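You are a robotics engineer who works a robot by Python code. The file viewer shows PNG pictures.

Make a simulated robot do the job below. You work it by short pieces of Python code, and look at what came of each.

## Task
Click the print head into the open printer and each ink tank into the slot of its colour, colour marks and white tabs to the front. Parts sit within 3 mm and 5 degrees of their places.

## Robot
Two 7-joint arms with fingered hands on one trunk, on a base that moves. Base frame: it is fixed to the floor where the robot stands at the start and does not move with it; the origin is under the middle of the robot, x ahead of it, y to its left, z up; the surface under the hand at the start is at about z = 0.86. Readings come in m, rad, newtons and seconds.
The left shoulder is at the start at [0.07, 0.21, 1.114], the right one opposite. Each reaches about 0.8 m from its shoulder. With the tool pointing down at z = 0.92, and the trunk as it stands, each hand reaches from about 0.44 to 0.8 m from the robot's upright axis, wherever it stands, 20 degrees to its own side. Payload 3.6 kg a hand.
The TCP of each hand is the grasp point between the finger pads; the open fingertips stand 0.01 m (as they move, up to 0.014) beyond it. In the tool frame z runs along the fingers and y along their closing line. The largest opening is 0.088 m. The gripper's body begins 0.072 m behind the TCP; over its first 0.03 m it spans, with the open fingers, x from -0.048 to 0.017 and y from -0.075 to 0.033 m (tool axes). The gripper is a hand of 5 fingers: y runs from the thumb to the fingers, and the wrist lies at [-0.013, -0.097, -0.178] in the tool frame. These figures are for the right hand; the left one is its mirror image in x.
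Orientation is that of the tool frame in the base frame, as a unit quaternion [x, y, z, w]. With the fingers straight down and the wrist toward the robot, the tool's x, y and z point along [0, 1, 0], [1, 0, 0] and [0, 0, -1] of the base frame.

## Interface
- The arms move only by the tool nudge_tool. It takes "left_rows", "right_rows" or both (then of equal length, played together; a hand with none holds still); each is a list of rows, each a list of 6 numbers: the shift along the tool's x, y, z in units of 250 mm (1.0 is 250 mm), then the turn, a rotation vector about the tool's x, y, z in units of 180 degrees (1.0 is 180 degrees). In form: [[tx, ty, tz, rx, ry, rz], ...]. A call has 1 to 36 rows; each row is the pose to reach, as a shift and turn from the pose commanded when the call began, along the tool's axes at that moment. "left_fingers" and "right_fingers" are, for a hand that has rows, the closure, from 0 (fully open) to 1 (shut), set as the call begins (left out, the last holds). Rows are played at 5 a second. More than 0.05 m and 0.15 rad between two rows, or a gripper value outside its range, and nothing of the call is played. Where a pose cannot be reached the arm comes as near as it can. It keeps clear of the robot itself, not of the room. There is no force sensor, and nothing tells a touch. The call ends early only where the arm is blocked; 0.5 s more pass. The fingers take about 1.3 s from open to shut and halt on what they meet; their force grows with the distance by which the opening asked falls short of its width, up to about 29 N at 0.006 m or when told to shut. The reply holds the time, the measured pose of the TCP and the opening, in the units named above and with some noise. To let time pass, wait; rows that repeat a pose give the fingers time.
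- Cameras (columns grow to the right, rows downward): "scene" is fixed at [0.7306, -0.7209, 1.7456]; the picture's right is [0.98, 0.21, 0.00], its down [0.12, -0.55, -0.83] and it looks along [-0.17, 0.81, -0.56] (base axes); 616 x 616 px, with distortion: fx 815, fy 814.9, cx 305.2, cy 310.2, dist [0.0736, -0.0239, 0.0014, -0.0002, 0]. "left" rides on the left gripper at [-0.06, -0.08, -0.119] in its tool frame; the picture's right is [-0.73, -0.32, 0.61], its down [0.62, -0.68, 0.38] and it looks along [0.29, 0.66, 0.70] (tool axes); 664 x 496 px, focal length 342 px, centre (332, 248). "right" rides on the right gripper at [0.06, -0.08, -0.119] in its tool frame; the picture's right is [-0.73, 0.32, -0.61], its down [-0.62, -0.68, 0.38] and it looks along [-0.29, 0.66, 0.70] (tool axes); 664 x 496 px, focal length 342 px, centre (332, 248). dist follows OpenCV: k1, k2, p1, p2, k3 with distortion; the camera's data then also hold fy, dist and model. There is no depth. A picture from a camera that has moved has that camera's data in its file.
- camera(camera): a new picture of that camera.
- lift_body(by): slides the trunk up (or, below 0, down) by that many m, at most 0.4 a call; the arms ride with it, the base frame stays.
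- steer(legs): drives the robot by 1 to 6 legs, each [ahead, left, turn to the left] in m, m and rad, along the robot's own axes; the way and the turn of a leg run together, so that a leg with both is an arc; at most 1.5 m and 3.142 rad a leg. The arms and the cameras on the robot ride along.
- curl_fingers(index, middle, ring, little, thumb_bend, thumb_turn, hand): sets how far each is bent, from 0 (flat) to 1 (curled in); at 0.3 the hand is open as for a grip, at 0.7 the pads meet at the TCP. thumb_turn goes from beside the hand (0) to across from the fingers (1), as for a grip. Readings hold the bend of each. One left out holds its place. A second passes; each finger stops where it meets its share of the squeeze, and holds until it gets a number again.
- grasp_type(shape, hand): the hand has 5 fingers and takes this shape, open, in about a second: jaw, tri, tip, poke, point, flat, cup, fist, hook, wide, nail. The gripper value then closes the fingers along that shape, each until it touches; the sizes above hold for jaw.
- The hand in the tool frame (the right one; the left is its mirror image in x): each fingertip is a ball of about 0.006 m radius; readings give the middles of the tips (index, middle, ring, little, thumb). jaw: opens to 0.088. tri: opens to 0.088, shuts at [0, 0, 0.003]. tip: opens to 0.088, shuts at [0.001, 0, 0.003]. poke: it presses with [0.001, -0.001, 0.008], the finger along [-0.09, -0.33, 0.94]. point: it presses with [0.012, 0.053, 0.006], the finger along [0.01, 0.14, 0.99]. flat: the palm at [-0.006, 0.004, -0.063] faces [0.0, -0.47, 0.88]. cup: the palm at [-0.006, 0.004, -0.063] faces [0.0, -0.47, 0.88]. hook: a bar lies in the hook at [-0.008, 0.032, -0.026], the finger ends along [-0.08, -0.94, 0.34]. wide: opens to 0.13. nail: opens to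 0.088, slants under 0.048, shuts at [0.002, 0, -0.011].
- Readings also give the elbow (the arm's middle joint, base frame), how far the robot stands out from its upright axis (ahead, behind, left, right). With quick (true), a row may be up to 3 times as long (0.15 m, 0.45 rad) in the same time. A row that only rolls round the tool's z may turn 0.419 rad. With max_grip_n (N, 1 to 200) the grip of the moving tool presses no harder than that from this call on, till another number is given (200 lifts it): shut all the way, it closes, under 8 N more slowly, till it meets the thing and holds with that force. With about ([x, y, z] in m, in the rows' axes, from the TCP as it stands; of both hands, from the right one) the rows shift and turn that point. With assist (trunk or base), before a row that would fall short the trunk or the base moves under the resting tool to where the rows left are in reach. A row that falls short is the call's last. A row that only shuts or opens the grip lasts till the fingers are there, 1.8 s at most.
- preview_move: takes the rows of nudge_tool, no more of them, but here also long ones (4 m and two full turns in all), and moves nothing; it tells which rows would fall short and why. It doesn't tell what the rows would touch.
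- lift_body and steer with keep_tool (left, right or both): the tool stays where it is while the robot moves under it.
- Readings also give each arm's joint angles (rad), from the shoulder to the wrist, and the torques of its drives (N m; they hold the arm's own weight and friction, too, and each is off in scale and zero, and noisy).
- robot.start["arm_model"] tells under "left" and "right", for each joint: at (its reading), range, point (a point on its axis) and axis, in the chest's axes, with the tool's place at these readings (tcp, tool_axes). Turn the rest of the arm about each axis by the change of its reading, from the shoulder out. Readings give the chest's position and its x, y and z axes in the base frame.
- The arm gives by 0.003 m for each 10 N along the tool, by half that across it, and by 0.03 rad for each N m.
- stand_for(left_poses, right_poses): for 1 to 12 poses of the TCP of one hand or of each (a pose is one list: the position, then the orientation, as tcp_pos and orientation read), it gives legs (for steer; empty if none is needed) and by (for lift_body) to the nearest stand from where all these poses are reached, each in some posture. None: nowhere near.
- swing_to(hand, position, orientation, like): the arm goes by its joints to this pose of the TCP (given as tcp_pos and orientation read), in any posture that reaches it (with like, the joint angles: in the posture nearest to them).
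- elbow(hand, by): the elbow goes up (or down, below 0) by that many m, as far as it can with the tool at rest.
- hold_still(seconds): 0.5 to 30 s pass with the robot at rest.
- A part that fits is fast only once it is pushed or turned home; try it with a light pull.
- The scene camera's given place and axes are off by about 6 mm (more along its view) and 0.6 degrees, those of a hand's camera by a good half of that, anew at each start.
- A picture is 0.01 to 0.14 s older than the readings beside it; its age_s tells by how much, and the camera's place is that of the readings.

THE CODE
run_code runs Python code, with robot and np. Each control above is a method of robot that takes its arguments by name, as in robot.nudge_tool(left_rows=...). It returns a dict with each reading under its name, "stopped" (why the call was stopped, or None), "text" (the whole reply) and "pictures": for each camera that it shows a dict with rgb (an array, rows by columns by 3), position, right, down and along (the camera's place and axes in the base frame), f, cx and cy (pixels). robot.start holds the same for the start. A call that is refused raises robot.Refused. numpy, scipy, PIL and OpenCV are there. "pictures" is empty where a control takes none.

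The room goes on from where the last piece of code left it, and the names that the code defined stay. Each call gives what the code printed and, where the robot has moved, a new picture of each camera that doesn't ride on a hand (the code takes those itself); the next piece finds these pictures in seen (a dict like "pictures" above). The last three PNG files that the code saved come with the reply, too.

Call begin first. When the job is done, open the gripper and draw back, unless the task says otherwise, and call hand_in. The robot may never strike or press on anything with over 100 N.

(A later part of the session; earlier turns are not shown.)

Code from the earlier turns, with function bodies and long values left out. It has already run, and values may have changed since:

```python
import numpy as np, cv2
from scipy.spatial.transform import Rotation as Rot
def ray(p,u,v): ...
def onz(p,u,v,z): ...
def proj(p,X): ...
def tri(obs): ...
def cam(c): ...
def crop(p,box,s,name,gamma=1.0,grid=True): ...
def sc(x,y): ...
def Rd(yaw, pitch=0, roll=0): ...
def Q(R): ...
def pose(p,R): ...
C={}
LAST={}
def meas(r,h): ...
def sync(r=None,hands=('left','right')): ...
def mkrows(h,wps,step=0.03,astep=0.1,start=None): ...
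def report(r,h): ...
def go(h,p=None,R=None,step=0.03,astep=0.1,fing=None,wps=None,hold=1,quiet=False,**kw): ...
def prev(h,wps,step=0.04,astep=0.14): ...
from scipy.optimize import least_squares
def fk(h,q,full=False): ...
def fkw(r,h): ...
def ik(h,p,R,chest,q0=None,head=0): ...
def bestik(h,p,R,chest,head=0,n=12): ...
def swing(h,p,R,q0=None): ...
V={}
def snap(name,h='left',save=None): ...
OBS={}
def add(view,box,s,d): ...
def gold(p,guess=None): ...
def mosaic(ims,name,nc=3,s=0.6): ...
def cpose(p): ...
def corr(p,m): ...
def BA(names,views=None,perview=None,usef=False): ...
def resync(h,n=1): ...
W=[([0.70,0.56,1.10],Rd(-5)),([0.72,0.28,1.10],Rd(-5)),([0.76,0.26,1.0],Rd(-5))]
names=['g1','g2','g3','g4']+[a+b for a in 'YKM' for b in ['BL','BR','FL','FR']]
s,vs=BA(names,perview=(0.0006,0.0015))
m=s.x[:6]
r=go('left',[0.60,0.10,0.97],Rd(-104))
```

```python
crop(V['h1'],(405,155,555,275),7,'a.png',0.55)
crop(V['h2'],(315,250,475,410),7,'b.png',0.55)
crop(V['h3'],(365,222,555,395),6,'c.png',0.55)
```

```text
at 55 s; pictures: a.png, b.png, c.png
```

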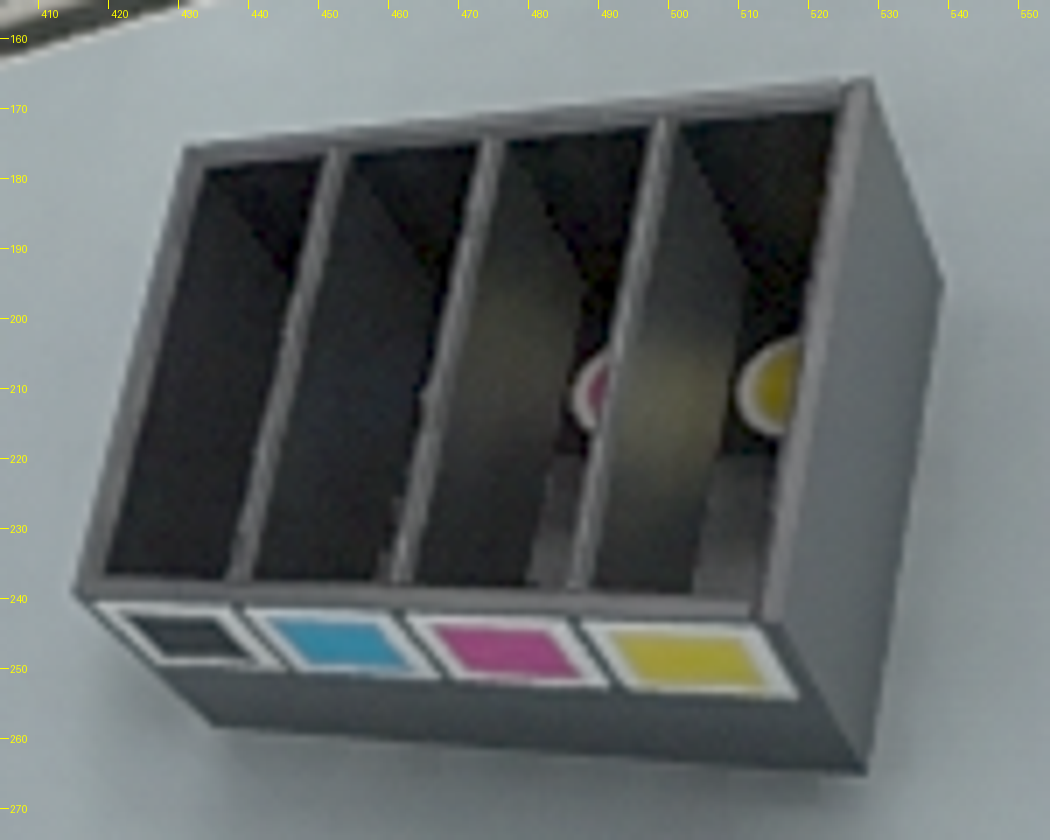

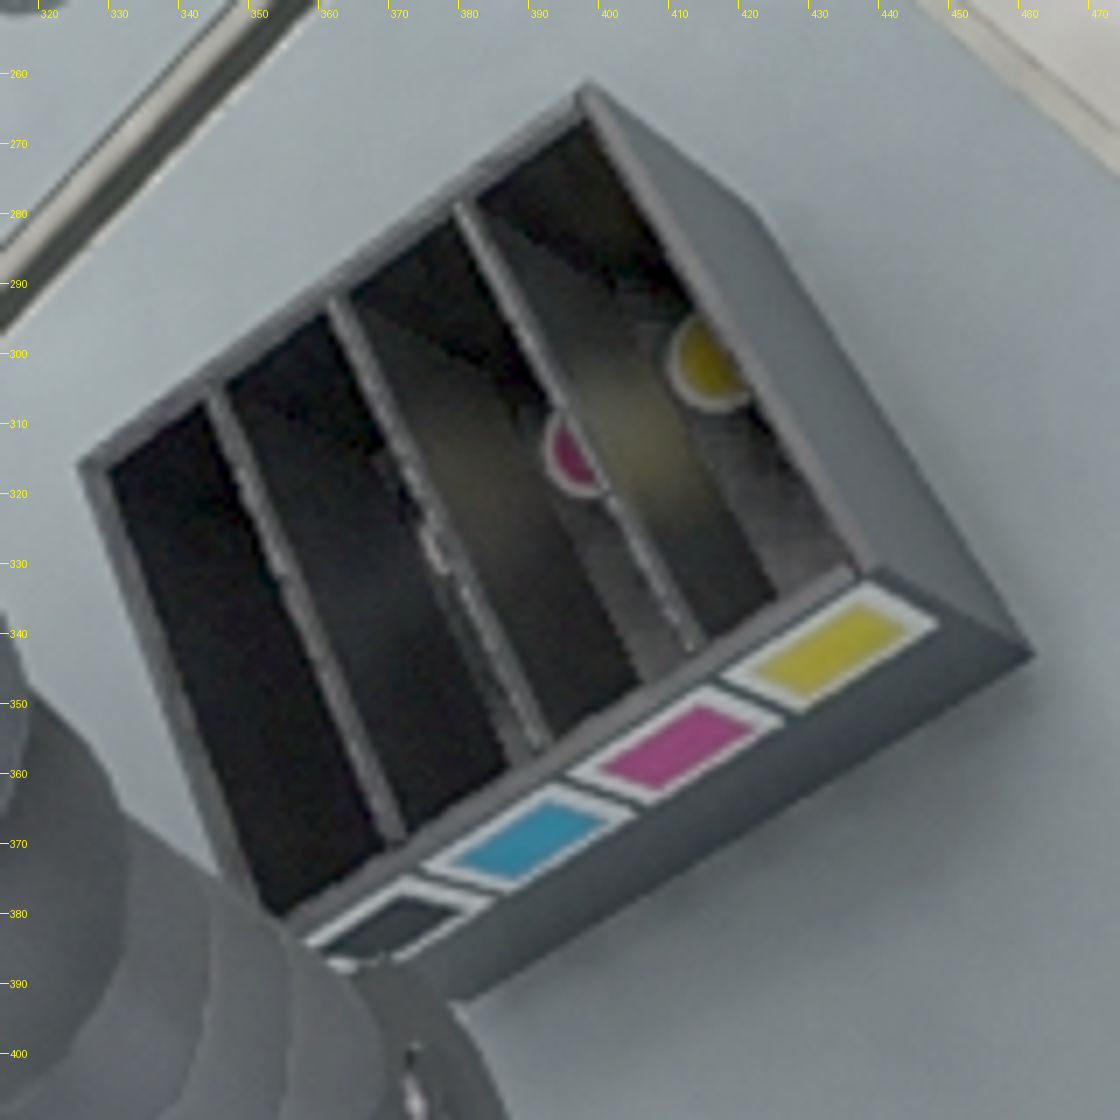

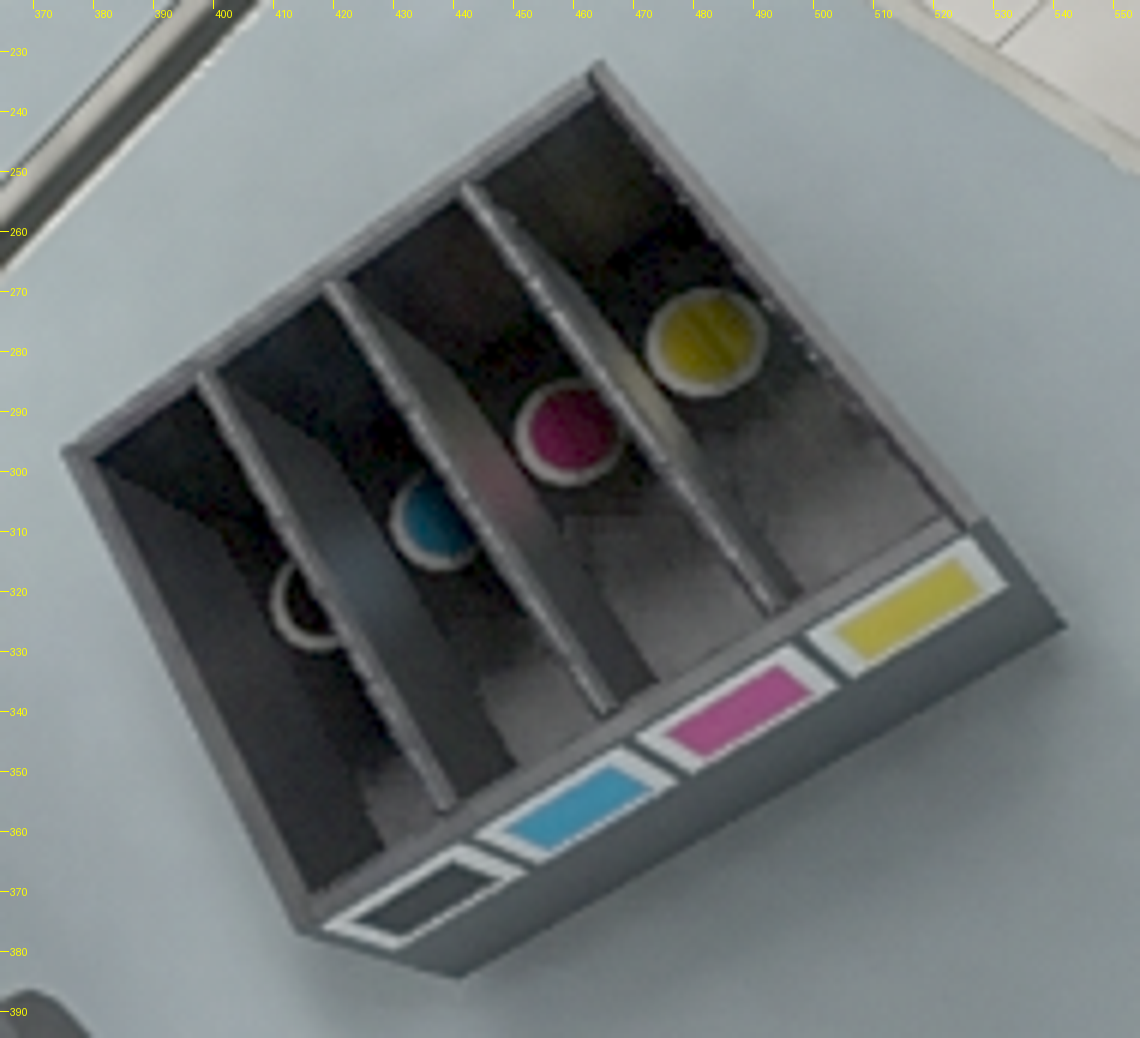

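```python
add('h1',(405,155),7,dict(HBL=(185,147),HBR=(871,76),HFL=(72,594),HFR=(783,623),HFLb=(213,726),HFRb=(867,775),HBRb=(946,283),mC=(337,646),mM=(507,653),mY=(686,661),mK=(187,640)))
add('h2',(315,250),7,dict(HBL=(76,464),HBR=(590,79),HFR=(879,566),HFRb=(1036,655),HBRb=(752,203),mC=(529,840),mM=(677,747),mY=(830,651)))
add('h3',(365,222),6,dict(HBL=(61,451),HBR=(601,59),HFL=(298,931),HFR=(988,517),HFLb=(460,979),HFRb=(1068,626),mC=(577,808),mM=(739,711),mY=(907,610),mK=(424,898)))
names=['g1','g2','g3','g4']+[a+b for a in 'YKM' for b in ['BL','BR','FL','FR']]+['HBL','HBR','HFL','HFR','HFLb','HFRb','mC','mM','mY']
s,vs=BA(names,perview=(0.0006,0.0015))
m=s.x[:6]; print(np.sqrt((s.fun**2).mean()))
d=s.x[6+3*len(names):].reshape(-1,6)
for v,di in zip(vs,d): print(v,di[:3]*1e3,np.degrees(di[3:]))
X={}
for n in OBS:
    if len(OBS[n])>1:
        X[n],e=tri([(corr(corr(V[v],m),d[vs.index(v)]),*uv) for v,uv in OBS[n].items()]); print(n,X[n],np.abs(e).max())
```

```text
mount [ 0.329  -1.7725  0.3183] [0.2802 0.1617 0.1785] [] sd [1.2016 1.1618 1.3843] [0.2088 0.1767 0.2018]
0.11081796366399914
c1 [0.3578 0.2089 0.0279] [-0.0177  0.0362  0.0018]
c10 [-0.251   0.0583  0.0803] [-0.0059 -0.0273  0.0004]
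c11 [ 0.1799  0.0114 -0.1542] [-0.0003  0.0154  0.007 ]
c2 [-0.0761  1.0707 -0.1934] [-0.0824  0.0028  0.0508]
c3 [-0.0924  0.0889  0.0863] [-0.0085 -0.0098 -0.0033]
c4 [-0.4199 -0.1724  0.1421] [ 0.0198 -0.0392  0.0107]
c5 [ 0.2916 -0.1157  0.1159] [ 0.0119  0.0231 -0.0137]
c7 [-0.169  -0.4767  0.1598] [ 0.0411 -0.0172 -0.0084]
c8 [ 0.1769 -0.6378 -0.1107] [ 0.0497  0.0167 -0.024 ]
c9 [-0.1563 -0.0408 -0.0232] [-0.0006 -0.0134 -0.0058]
h1 [ 0.1522 -0.2141  0.3605] [0.0126 0.0125 0.0128]
h2 [-0.0554 -0.3186 -0.6997] [ 0.0169 -0.0192  0.004 ]
h3 [0.1031 0.3676 0.2579] [-0.0281  0.0042 -0.0101]
t1 [ 0.0656  0.1309 -0.199 ] [0.0273 0.0047 0.0292]
t2 [-0.0834 -0.1323 -0.028 ] [-0.0092 -0.0146 -0.052 ]
t3 [-0.0164  0.132   0.1848] [-0.014   0.0325  0.0087]
g1 [0.7414 0.5981 0.9593] 0.1
g2 [0.7367 0.5483 0.9593] 0.1
g3 [0.7247 0.5494 0.9598] 0.1
g4 [0.7294 0.5989 0.9594] 0.1
oBL [0.7557 0.6118 0.9765] 0.3
oBR [0.7478 0.532  0.9771] 0.2
oFR [0.6812 0.5381 0.9767] 0.2
oFL [0.6885 0.6181 0.9774] 0.4
bFR [0.6819 0.539  0.9198] 0.3
bFL [0.6888 0.6169 0.9205] 0.5
fBL [0.7507 0.608  0.96  ] 0.4
kL [0.7834 0.5979 0.9754] 0.6
kR [0.7757 0.54   0.9746] 0.2
fBR [0.7436 0.5368 0.9602] 0.8
YBL [0.8046 0.1871 0.9177] 0.1
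YBR [0.8033 0.1732 0.9177] 0.1
YFL [0.7523 0.1922 0.9177] 0.2
YFR [0.751  0.1783 0.9176] 0.3
KBL [0.8    0.1373 0.9172] 0.3
KBR [0.7988 0.1234 0.9173] 0.2
KFL [0.748  0.1419 0.9171] 0.6
KFR [0.7468 0.1283 0.9174] 0.1
MBL [0.7958 0.0871 0.9168] 0.0
MBR [0.7947 0.073  0.9167] 0.3
MFL [0.7438 0.0919 0.9161] 0.2
MFR [0.7422 0.0781 0.9166] 0.1
rKo [0.7428 0.1248 0.8725] 0.8
rKb [0.7428 0.125  0.8623] 1.0
rKLb [0.7448 0.1463 0.8622] 0.5
HBL [0.5888 0.055  0.8997] 0.2
HBR [0.5199 0.0747 0.8999] 0.1
HFL [0.6042 0.1112 0.9011] 0.1
HFR [0.5359 0.1308 0.9001] 0.4
HFLb [0.6041 0.1113 0.8616] 0.1
HFRb [0.536  0.1306 0.8604] 0.1
HBRb [0.52   0.0722 0.856 ] 0.4
mC [0.5788 0.1188 0.8906] 0.3
mM [0.5621 0.1234 0.8903] 0.1
mY [0.5457 0.1283 0.8908] 0.1
mK [0.5955 0.1138 0.89  ] 0.4
at 55 s; pictures: none, as the robot has not moved
```

```python
MNT=m.copy(); XW=dict(X)
resync('left')
for shape in ['tri','tip','jaw']:
    r=robot.grasp_type(shape=shape,hand='left'); print(shape,r['left_gripper_width'],r['left_bend'],r['left_fingertips'])
    for f in [0.15,0.33,0.42,1.0]:
        r=go('left',fing=f,hold=2,quiet=True); print('  ',f,r['left_gripper_width'],r['left_bend'],r['left_fingertips'])
        if f==0.33: snap('f_'+shape)
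    go('left',fing=0,hold=2)
mosaic([V['f_'+s]['rgb'] for s in ['tri','tip','jaw']],'a.png',2,1)
```

```text
tri 0.0865 [0.31, 0.3, 0.92, 0.92, 0.3, 0.97] [[-0.0065, 0.0485, 0.0016], [0.0065, 0.0496, 0.0024], [0.0213, -0.0074, -0.0413], [0.0309, -0.0072, -0.0458], [-0.0007, -0.0502, 0.001]]
   0.15 0.076 [0.36, 0.37, 0.95, 0.96, 0.36, 0.98] [[-0.0067, 0.0426, 0.0039], [0.0071, 0.0431, 0.0039], [0.021, -0.0063, -0.0466], [0.031, -0.0066, -0.052], [0.0002, -0.0434, 0.0028]]
   0.33 0.0603 [0.43, 0.43, 0.95, 0.96, 0.42, 0.99] [[-0.0074, 0.0354, 0.0032], [0.0072, 0.0354, 0.0037], [0.0214, -0.0058, -0.0461], [0.0299, -0.007, -0.0516], [0.0005, -0.0361, 0.0028]]
   0.42 0.0524 [0.47, 0.46, 0.95, 0.96, 0.45, 0.99] [[-0.007, 0.0313, 0.0044], [0.0067, 0.0322, 0.0044], [0.0214, -0.0058, -0.0461], [0.0299, -0.007, -0.0516], [0.0001, -0.0322, 0.0032]]
   1.0 0.0001 [0.72, 0.72, 0.98, 0.99, 0.75, 1.0] [[-0.0069, -0.0008, 0.0024], [0.0083, -0.0012, 0.0019], [0.0203, -0.0057, -0.05], [0.03, -0.0067, -0.0553], [0.0004, 0.0038, 0.0003]]
[left t=64.9] tcp [0.5969 0.0972 0.9714] err mm [0.1 0.1 0. ] deg [0. 0. 0.] w 0.0867 stop None
tip 0.0873 [0.31, 0.92, 0.95, 0.96, 0.33, 0.97] [[0.0001, 0.049, 0.0014], [0.0074, -0.0027, -0.039], [0.021, -0.0068, -0.0465], [0.0308, -0.0067, -0.0519], [-0.0005, -0.05, 0.0009]]
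   0.15 0.0731 [0.36, 0.93, 0.95, 0.96, 0.37, 0.99] [[0.0, 0.0428, 0.0031], [0.0069, -0.0032, -0.0384], [0.0198, -0.0056, -0.0464], [0.0308, -0.0067, -0.0519], [-0.0001, -0.0448, 0.0014]]
   0.33 0.0552 [0.43, 0.93, 0.95, 0.96, 0.46, 0.99] [[0.0004, 0.0357, 0.003], [0.0069, -0.0032, -0.0384], [0.0198, -0.0056, -0.0464], [0.0308, -0.0067, -0.0519], [0.0002, -0.036, 0.0019]]
   0.42 0.0495 [0.47, 0.93, 0.95, 0.96, 0.48, 1.0] [[0.0002, 0.0311, 0.0034], [0.0069, -0.0032, -0.0384], [0.0205, -0.0057, -0.0464], [0.0296, -0.0069, -0.0521], [-0.0007, -0.0318, 0.0023]]
   1.0 0.0 [0.74, 0.96, 0.98, 0.99, 0.72, 1.0] [[-0.0032, -0.0072, 0.0], [0.0065, -0.0027, -0.0446], [0.0209, -0.006, -0.0495], [0.0306, -0.0061, -0.056], [0.0051, 0.004, -0.0012]]
[left t=79.0] tcp [0.5969 0.0972 0.9714] err mm [0.1 0.1 0. ] deg [0. 0. 0.] w 0.0812 stop None
jaw 0.0848 [0.31, 0.35, 0.35, 0.43, 0.3, 0.97] [[-0.0047, 0.0472, 0.0032], [0.0088, 0.0453, 0.0049], [0.0236, 0.0447, 0.0014], [0.037, 0.0391, -0.0121], [-0.0002, -0.0498, 0.0003]]
   0.15 0.0761 [0.36, 0.36, 0.36, 0.37, 0.37, 0.98] [[-0.0042, 0.0397, 0.0052], [0.0094, 0.0437, 0.0028], [0.023, 0.044, -0.0003], [0.0354, 0.0442, -0.0136], [0.0001, -0.0431, 0.002]]
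   0.33 0.0577 [0.44, 0.43, 0.43, 0.43, 0.44, 0.99] [[-0.0043, 0.036, 0.0036], [0.0087, 0.0349, 0.0031], [0.0227, 0.0359, 0.0], [0.0363, 0.0383, -0.0109], [-0.0001, -0.0351, 0.0032]]
   0.42 0.0518 [0.47, 0.46, 0.47, 0.47, 0.46, 1.0] [[-0.0052, 0.0311, 0.0026], [0.0088, 0.0318, 0.0029], [0.0233, 0.0319, 0.0004], [0.0356, 0.0349, -0.0102], [-0.0001, -0.0319, 0.0032]]
   1.0 0.0 [0.71, 0.71, 0.71, 0.71, 0.72, 1.0] [[-0.0052, -0.0008, 0.0021], [0.0102, 0.0022, 0.0031], [0.0224, 0.0027, 0.0004], [0.0361, 0.0046, -0.0103], [0.0015, 0.0031, 0.0004]]
[left t=89.3] tcp [0.5969 0.0972 0.9714] err mm [0.1 0.1 0. ] deg [0. 0. 0.] w 0.0852 stop None
at 89 s; pictures: scene, a.png
```

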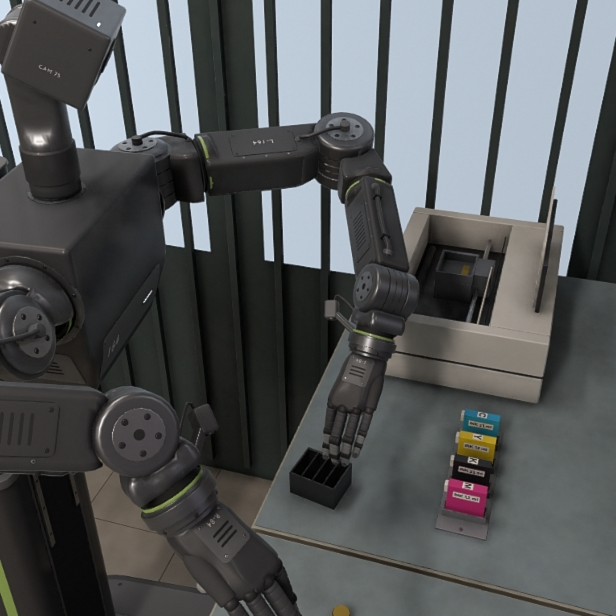

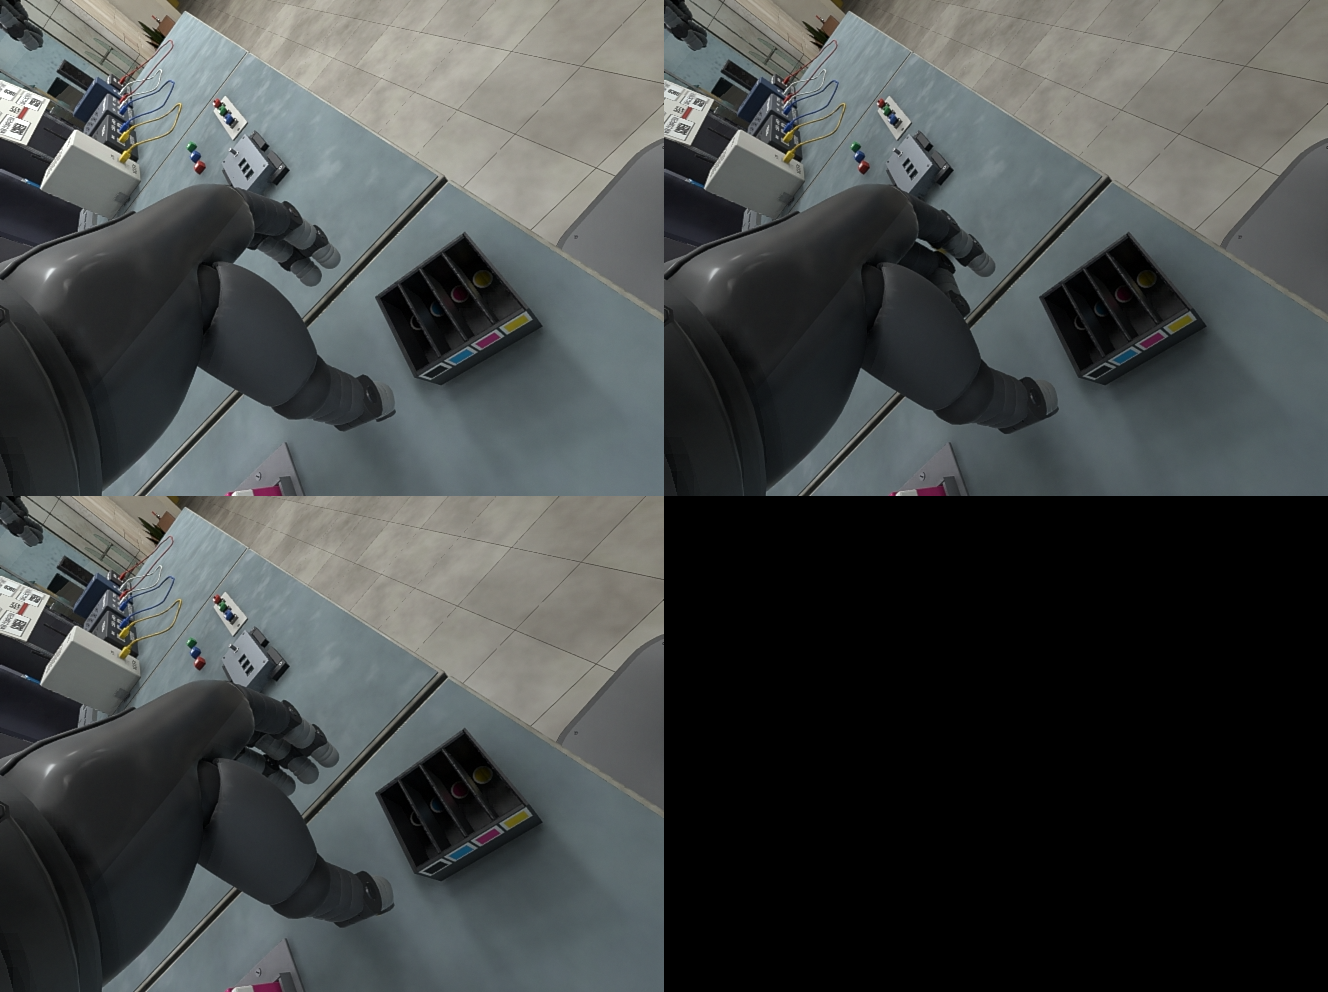

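```python
# nominal mount (tool frame) from all views
ts=[];Rs=[]
for v,p in V.items():
    if v.startswith('f_'): continue
    t,R=meas(p['rd'],'left'); c,Rc=cpose(p); ts.append(R.T@(c-t)); Rs.append(R.T@Rc)
tM=np.mean(ts,0); RM=Rot.from_matrix(Rs).mean().as_matrix(); print(tM,np.std(ts,0))
def toolpose(p):
    c,Rc=cpose(p); R=Rc@RM.T; t=c-R@tM; t2,R2=meas(p['rd'],'left')
    return 0.7*t+0.3*t2,Rot.from_matrix([R,R2]).mean([.7,.3]).as_matrix()
def CV(v): return corr(V[v],MNT)
def look(name,save=None,rs=True):
    p=snap(name,save=save); t,R=toolpose(p)
    print(name,'tool',t,'vs cmd mm',np.round((t-C['left'][0])*1e3,1),np.round(Rot.from_matrix(R@C['left'][1].T).as_rotvec(degrees=True),2))
    if rs: C['left']=(t,R)
    return p
robot.grasp_type(shape='tri',hand='left')
HC=np.mean([XW[n] for n in ['HBL','HBR','HFL','HFR']],0); print(HC)
look('tmp')
go('left',[HC[0],HC[1],0.925],Rd(-106),step=0.015,fing=0.05); p=look('h4')
from PIL import ImageDraw
def overlay(p,box,s,name,pts=None,segs=None,gamma=0.6):
    im=crop(p,box,s,None,gamma); d=ImageDraw.Draw(im)
    f=lambda X:((proj(p,X)[0]+.5-box[:2])*s)
    for Xp in (pts if pts is not None else []):
        x,y=f(Xp); d.ellipse([x-3,y-3,x+3,y+3],outline=(255,0,0))
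    for sg in (segs or []):
        d.line([*f(sg[0]),*f(sg[1])],fill=sg[2] if len(sg)>2 else (255,0,0))
    im.save(name)
t,R=toolpose(p)
tips=[t+R@np.array(a) for a in p['rd']['left_fingertips']]
overlay(CV('h4'),(260,200,520,480),4,'a.png',[XW[n] for n in XW if n[0] in 'Hm']+tips); print(np.array(tips))
```

```text
[-0.0607 -0.0808 -0.1191] [0.0008 0.0009 0.0009]
[0.5622 0.0929 0.9002]
tmp tool [0.5959 0.0967 0.9723] vs cmd mm [-0.9 -0.4  0.9] [ 0.03  0.01 -0.09]
[left t=92.1] tcp [0.5627 0.0975 0.925 ] err mm [0.5 4.6 0. ] deg [ 0.23 -0.03  0.13] w 0.0805 stop None
h4 tool [0.5629 0.0955 0.9244] vs cmd mm [ 0.7  2.6 -0.6] [ 0.18 -0.04  0.14]
[[0.5443 0.0551 0.9199]
 [0.5574 0.0465 0.92  ]
 [0.5847 0.0956 0.9714]
 [0.5946 0.0934 0.9764]
 [0.5758 0.1424 0.9221]]
at 93 s; pictures: scene, a.png
```

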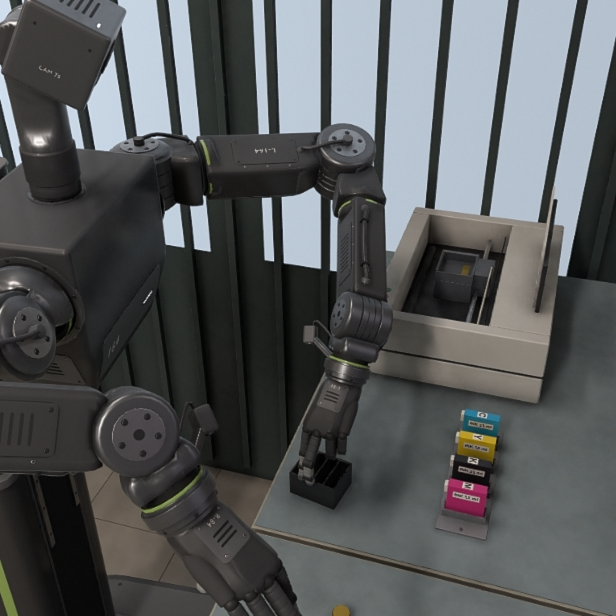

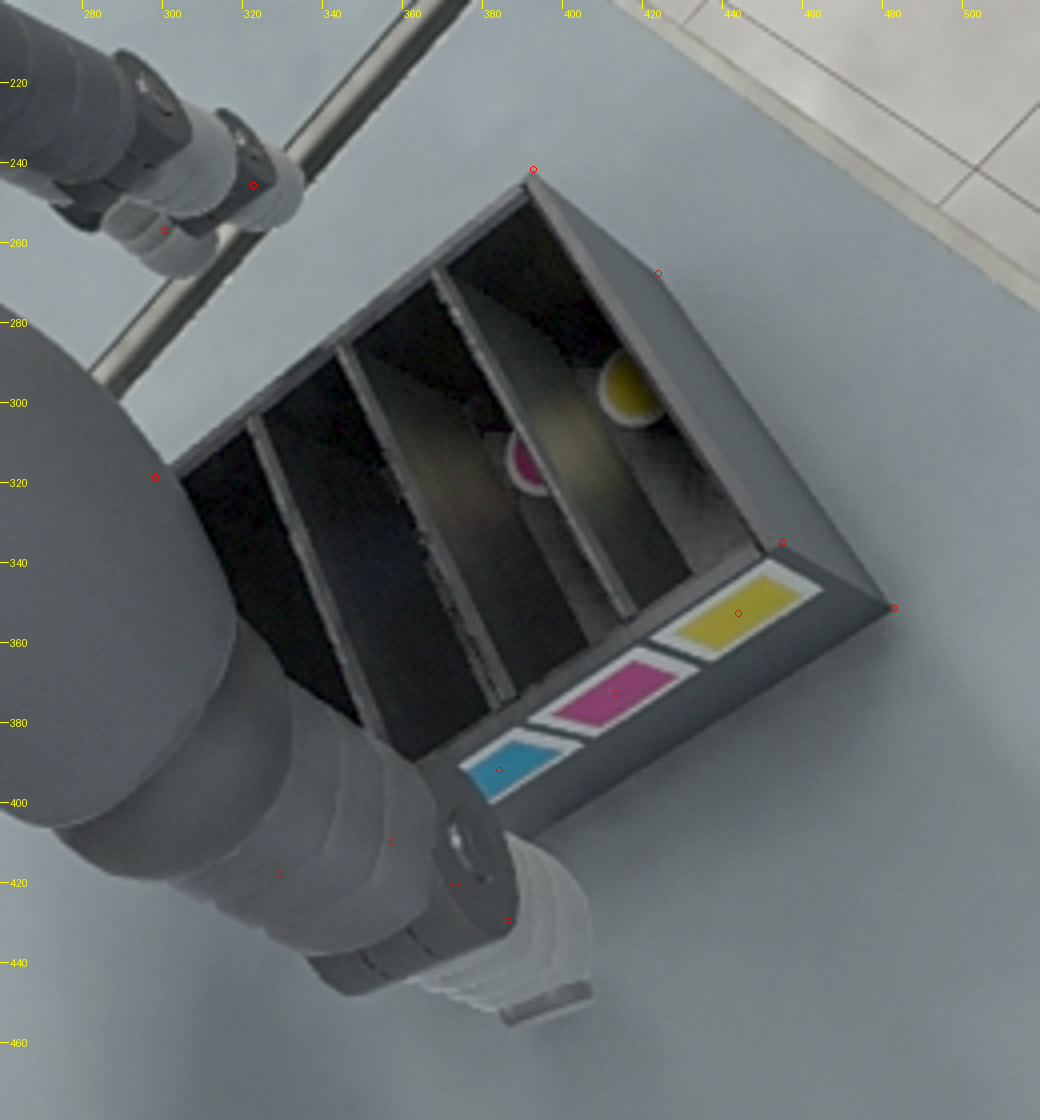

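```python
go('left',[HC[0],HC[1],0.905],Rd(-106),step=0.008); p=look('tmp')
go('left',[HC[0],HC[1],0.892],Rd(-106),step=0.006); p=look('h5')
t,R=toolpose(p)
tips=[t+R@np.array(a) for a in p['rd']['left_fingertips']]
overlay(CV('h5'),(260,200,520,480),4,'a.png',[XW[n] for n in XW if n[0] in 'Hm']+tips); print(np.array(tips))
```

```text
[left t=93.7] tcp [0.5628 0.093  0.9045] err mm [ 0.6  0.1 -0.5] deg [-0.23  0.03 -0.1 ] w 0.0805 stop None
tmp tool [0.5633 0.0923 0.9048] vs cmd mm [ 1.1 -0.6 -0.2] [-0.18 -0.03 -0.01]
[left t=95.2] tcp [0.5605 0.0932 0.8918] err mm [-1.7  0.3 -0.2] deg [-0.23  0.03  0.02] w 0.0805 stop None
h5 tool [0.561  0.0915 0.8924] vs cmd mm [-1.2 -1.5  0.4] [-0.23  0.02  0.03]
[[0.5422 0.049  0.8892]
 [0.5554 0.0424 0.8883]
 [0.5828 0.0918 0.9393]
 [0.5927 0.0897 0.9443]
 [0.574  0.1383 0.8897]]
at 96 s; pictures: scene, a.png
```

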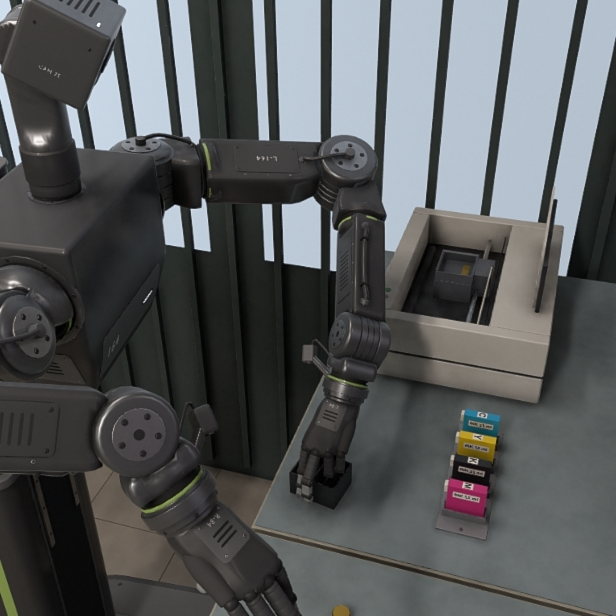

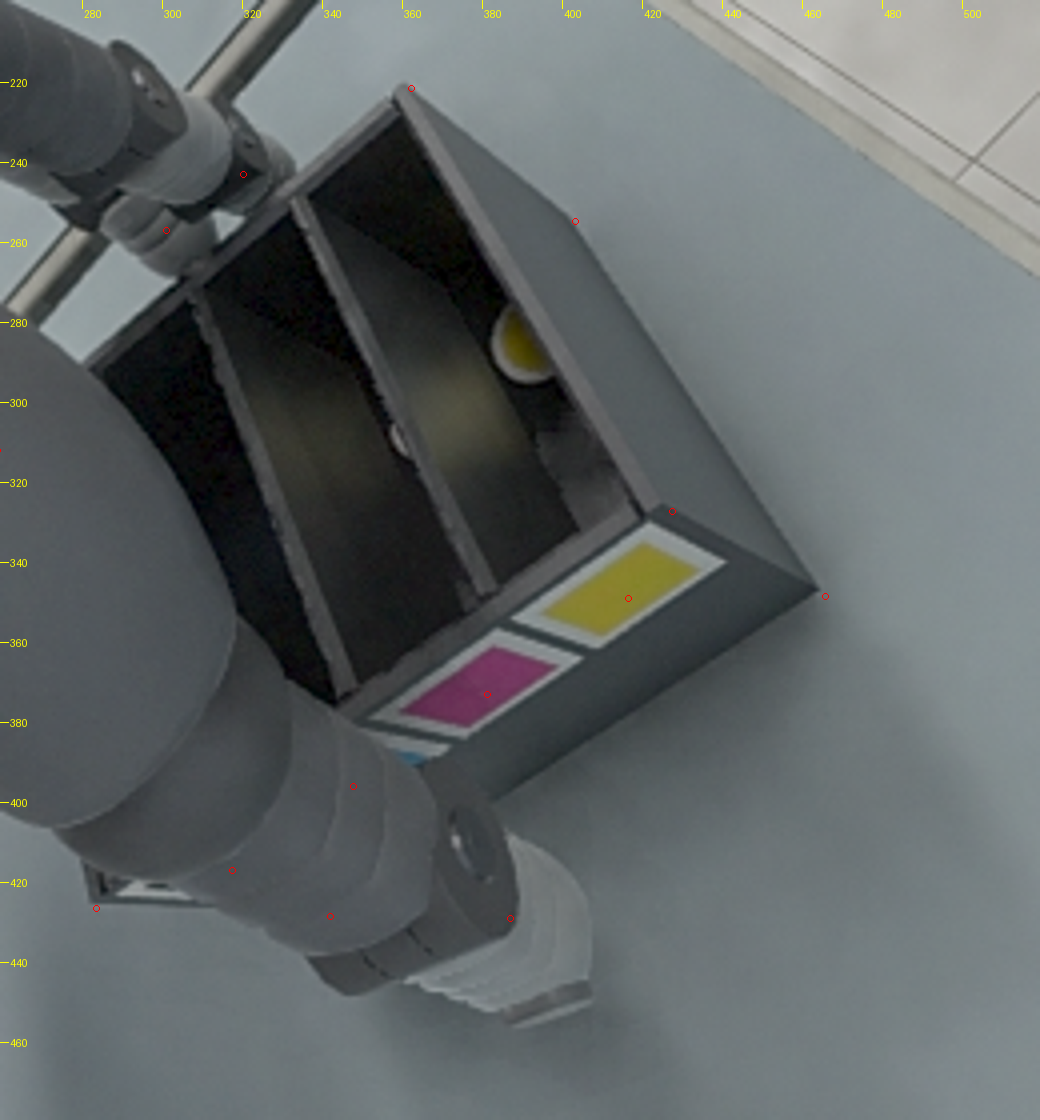

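```python
r=go('left',fing=0.24,hold=2)
r=go('left',fing=1.0,hold=8,max_grip_n=6); print(r['left_fingertips'],r['left_bend'])
r=go('left',fing=1.0,hold=5,max_grip_n=20); print(r['left_fingertips'],r['left_bend'])
p=look('h6',rs=False)
t,R=toolpose(p)
tips=[t+R@np.array(a) for a in p['rd']['left_fingertips']]
overlay(CV('h6'),(260,200,520,480),4,'a.png',[XW[n] for n in XW if n[0] in 'Hm']+tips); print(np.array(tips))
```

```text
[left t=97.8] tcp [0.5606 0.0929 0.8918] err mm [-0.4  1.4 -0.6] deg [ 0.    0.02 -0.13] w 0.0657 stop None
[left t=99.7] tcp [0.5606 0.093  0.8919] err mm [-0.4  1.5 -0.5] deg [ 0.1  -0.11 -0.02] w 0.0638 stop None
[[-0.0067, 0.038, 0.0053], [0.0074, 0.0343, 0.003], [0.0213, -0.0042, -0.0549], [0.0309, -0.0051, -0.0597], [0.0004, -0.0338, 0.0029]] [0.37, 0.44, 1.0, 1.0, 0.44, 0.99]
[left t=101.0] tcp [0.5608 0.0931 0.8918] err mm [-0.2  1.6 -0.6] deg [-0.02 -0.1  -0.02] w 0.051 stop None
[[-0.0066, 0.0353, 0.0045], [0.0072, 0.035, 0.0026], [0.0213, -0.0042, -0.0549], [0.0309, -0.0051, -0.0597], [-0.0008, -0.03, 0.0023]] [0.43, 0.44, 1.0, 1.0, 0.51, 0.99]
h6 tool [0.5612 0.0916 0.8924] vs cmd mm [ 0.2  0.2 -0. ] [ 0.02 -0.08  0.01]
[[0.5451 0.0595 0.888 ]
 [0.5585 0.056  0.89  ]
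 [0.5828 0.09   0.9474]
 [0.5922 0.0882 0.9522]
 [0.5687 0.1207 0.89  ]]
at 102 s; pictures: scene, a.png
```

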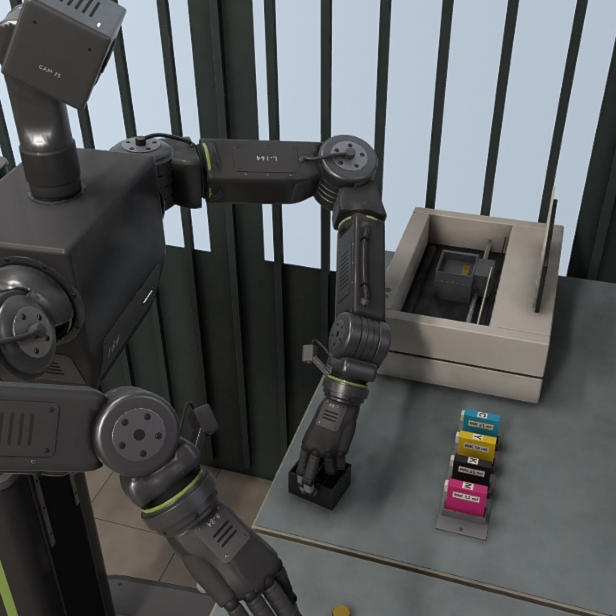

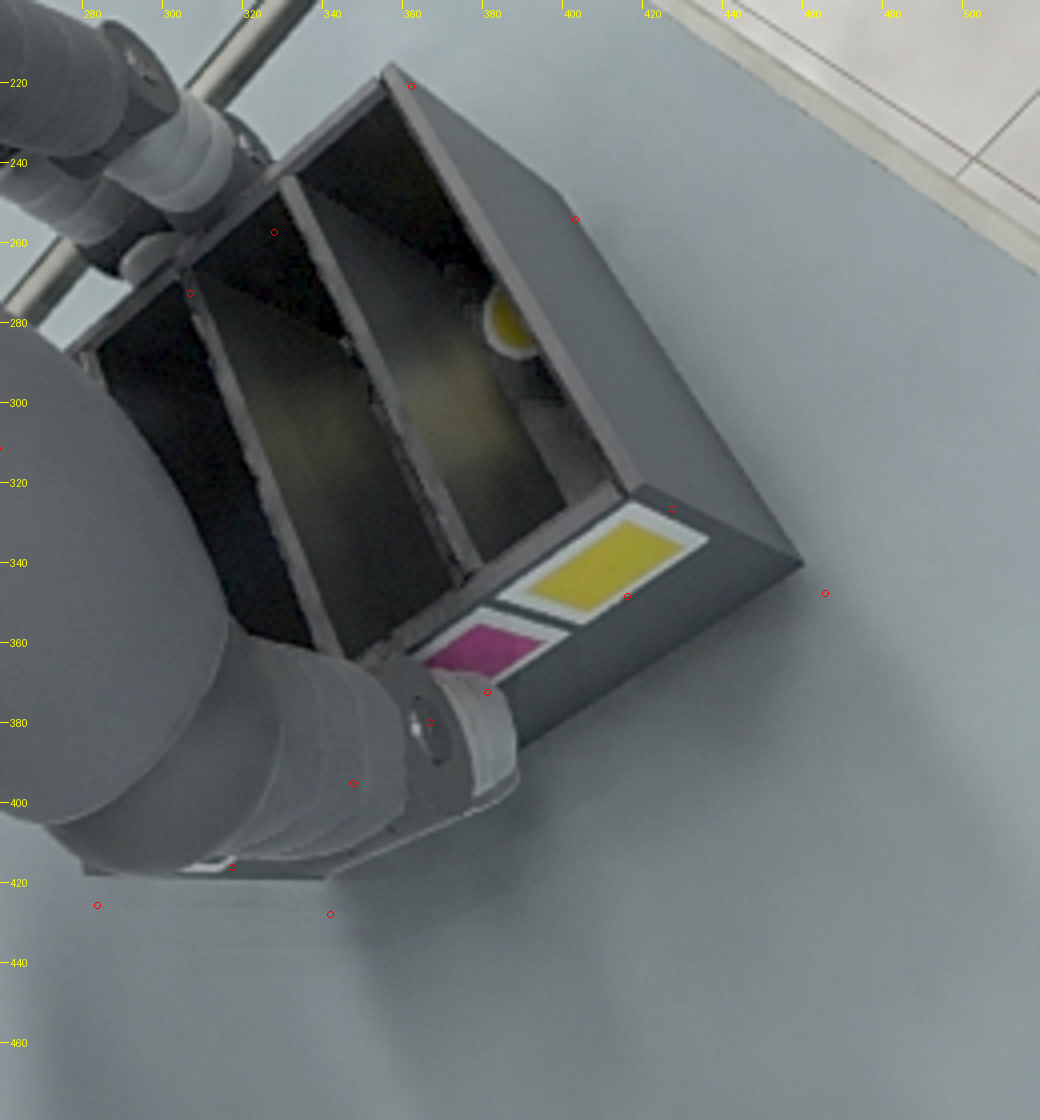

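```python
r=go('left',C['left'][0]+[0,0,0.02],step=0.005); print(r['left_fingertips'])
r=go('left',C['left'][0]+[0,0,0.04],step=0.01); print(r['left_fingertips'])
p=look('h7')
crop(p,(260,200,480,440),5,'a.png',0.6)
```

```text
[left t=102.7] tcp [0.5637 0.0926 0.9132] err mm [2.7 1.1 0.8] deg [ 0.    0.02 -0.02] w 0.0508 stop None
[[-0.0066, 0.0353, 0.0045], [0.0072, 0.035, 0.0026], [0.0213, -0.0042, -0.0549], [0.0309, -0.0051, -0.0597], [-0.0008, -0.03, 0.0023]]
[left t=104.0] tcp [0.5609 0.0933 0.9517] err mm [-0.1  1.8 -0.7] deg [ 0.    0.02 -0.02] w 0.0508 stop None
[[-0.0066, 0.0353, 0.0045], [0.0072, 0.035, 0.0026], [0.0213, -0.0042, -0.0549], [0.0309, -0.0051, -0.0597], [-0.0008, -0.03, 0.0023]]
h7 tool [0.5613 0.0925 0.953 ] vs cmd mm [0.2 1.1 0.6] [ 0.02 -0.05  0.  ]
at 105 s; pictures: scene, a.png
```

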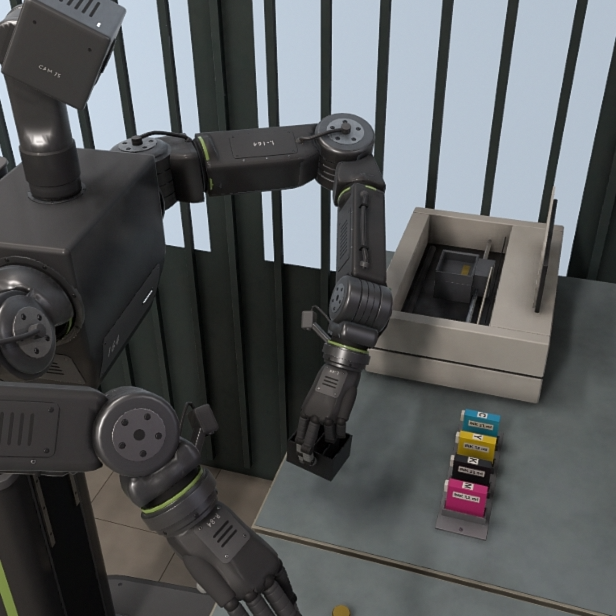

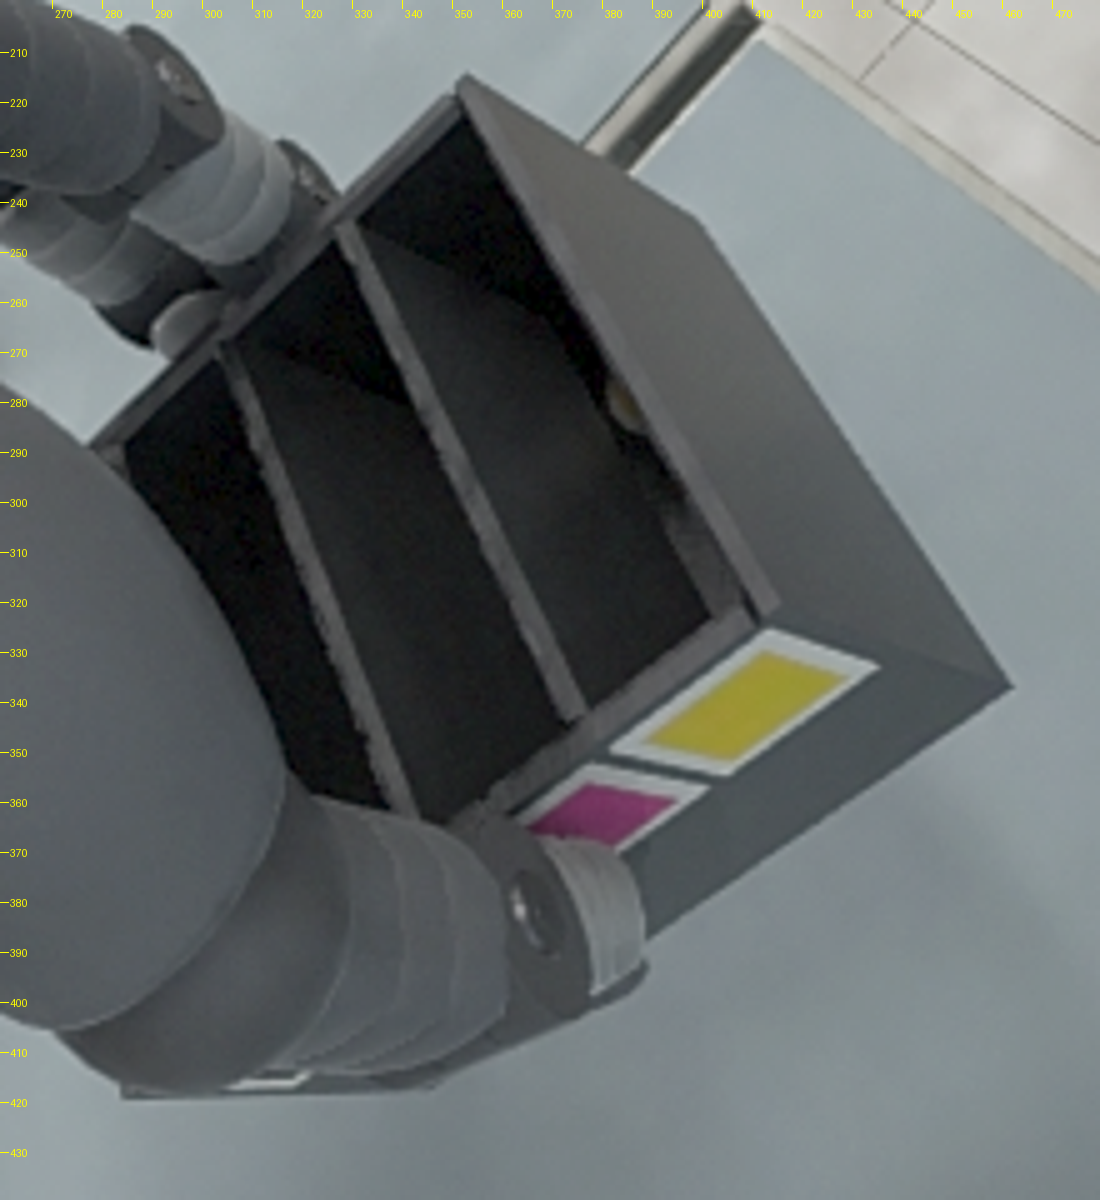

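```python
def px(box,s,d): return {n:(box[0]+x/s-.5,box[1]+y/s-.5) for n,(x,y) in d.items()}
add('h4',(260,200),4,dict(HBR=(532,171),HFR=(779,543),HFRb=(892,607),HBRb=(657,273),mY=(736,611),mM=(614,693)))
add('h5',(260,200),4,dict(HBR=(404,82),HFR=(665,504),HFRb=(820,590),HBRb=(570,216),mY=(621,589),mM=(480,686),HFL=(90,902)))
def hmodel(L,W,H,zm=-0.0095,pitch=0.01725):
    return dict(HBL=[L/2,W/2,0],HBR=[L/2,-W/2,0],HFL=[-L/2,W/2,0],HFR=[-L/2,-W/2,0],HFLb=[-L/2,W/2,-H],HFRb=[-L/2,-W/2,-H],HBRb=[L/2,-W/2,-H],HBLb=[L/2,W/2,-H],
      mK=[-L/2,1.5*pitch,zm],mC=[-L/2,.5*pitch,zm],mM=[-L/2,-.5*pitch,zm],mY=[-L/2,-1.5*pitch,zm])
hv=['h1','h2','h3','h4','h5']
def f(x):
    M=hmodel(*x[4:9]); Rz=Rot.from_euler('z',x[3]).as_matrix(); d=x[9:].reshape(-1,6); res=[(d[:,:3]/.0006*.3).ravel(),(d[:,3:]/.0015*.3).ravel()]
    for i,v in enumerate(hv):
        c=corr(CV(v),d[i])
        for n in M:
            if v in OBS.get(n,{}) and n!='HBRb': res.append(proj(c,x[:3]+Rz@M[n])[0]-OBS[n][v])
    return np.concatenate(res)
s=least_squares(f,np.r_[HC,np.radians(-106),.058,.0715,.04,-.0095,.017,np.zeros(30)],x_scale=.001)
print(s.x[:3],np.degrees(s.x[3]),s.x[4:9],np.abs(s.fun).max(),s.x[9:].reshape(-1,6)[:,:3]*1e3)
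HM=hmodel(*s.x[4:9]); HD=s.x[4:9]
def pnp(c,M,obs,p0,R0):
    def f(x):
        R=Rot.from_rotvec(x[3:]).as_matrix()@R0
        return np.concatenate([proj(c,x[:3]+R@M[n])[0]-uv for n,uv in obs.items()])
    s=least_squares(f,np.r_[p0,0,0,0],x_scale=.001); print('res',np.round(s.fun,1))
    return s.x[:3],Rot.from_rotvec(s.x[3:]).as_matrix()@R0
def eul(R): return np.round(Rot.from_matrix(R).as_euler('ZYX',degrees=True),2)
Rz=lambda a: Rot.from_euler('z',a,degrees=True).as_matrix()
o=px((260,200),5,dict(HBR=(466,73),HFR=(780,607),HFRb=(1015,686),HBRb=(697,219),HFL=(120,1098),mY=(745,707)))
hp,hR=pnp(CV('h7'),HM,o,C['left'][0]+[0,0,.008],Rz(-106)); print(hp,eul(hR))
t,R=toolpose(V['h7']); print(R.T@(hp-t))
```

```text
[0.5623 0.0931 0.9006] -106.04778488503078 [ 0.0579  0.0714  0.0394 -0.0099  0.0172] 0.6385867027224776 [[ 0.2018 -0.3999  0.4864]
 [-0.1598 -0.4011 -0.5029]
 [-0.0501  0.1625  0.1712]
 [-0.0316 -0.2057 -0.3938]
 [ 0.3826  0.5816  0.0877]]
res [ 0.3 -0.2  0.  -0.3 -0.6  0.5  0.2 -0.4  0.4  0.4 -0.2 -0.1]
[0.5623 0.0913 0.9628] [-106.71   -1.16   -4.64]
[ 0.0013  0.001  -0.0098]
at 105 s; pictures: none, as the robot has not moved
```

```python
def inhand(v,hp,hR):
    t,R=toolpose(V[v]); return R.T@(hp-t),R.T@hR
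GH=inhand('h7',hp,hR)
def toolfor(G,p,R):
    Rt=R@G[1].T; return np.array(p)-Rt@G[0],Rt
CC=np.mean([XW[n] for n in ['oBL','oBR','oFL','oFR']],0); print(CC)
tp,tR=toolfor(GH,[CC[0],CC[1],1.075],Rz(-5.4))
W=[([0.565,0.11,1.07],Rd(-106)),([0.64,0.33,1.08],Rd(-55)),(tp,tR)]
prev('left',W)
r=go('left',wps=W,step=0.025,astep=0.08); print(r['left_joint angles'],r['left_fingertips'])
p=look('h8',save='b.png')
crop(p,(260,200,520,440),4.5,'a.png',0.6)
```

```text
[0.7183 0.575  0.9769]
every row is in reach
left fingertips at the last pose, as now bent (base frame): [[0.753, 0.565, 1.062], [0.755, 0.579, 1.064], [0.717, 0.591, 1.123], [0.717, 0.6, 1.128], [0.689, 0.576, 1.064]]
[left t=111.1] tcp [0.7187 0.5765 1.0678] err mm [1.6 1.9 2.7] deg [ 0.42  0.08 -0.17] w 0.0508 stop None
[1.962, 1.377, -1.981, 1.585, 1.473, -0.927, 0.138] [[-0.0066, 0.0353, 0.0045], [0.0072, 0.035, 0.0026], [0.0213, -0.0042, -0.0549], [0.0309, -0.0051, -0.0597], [-0.0008, -0.03, 0.0023]]
h8 tool [0.7178 0.5771 1.0675] vs cmd mm [0.6 2.6 2.4] [ 0.55 -0.08 -0.09]
at 112 s; pictures: scene, b.png, a.png
```

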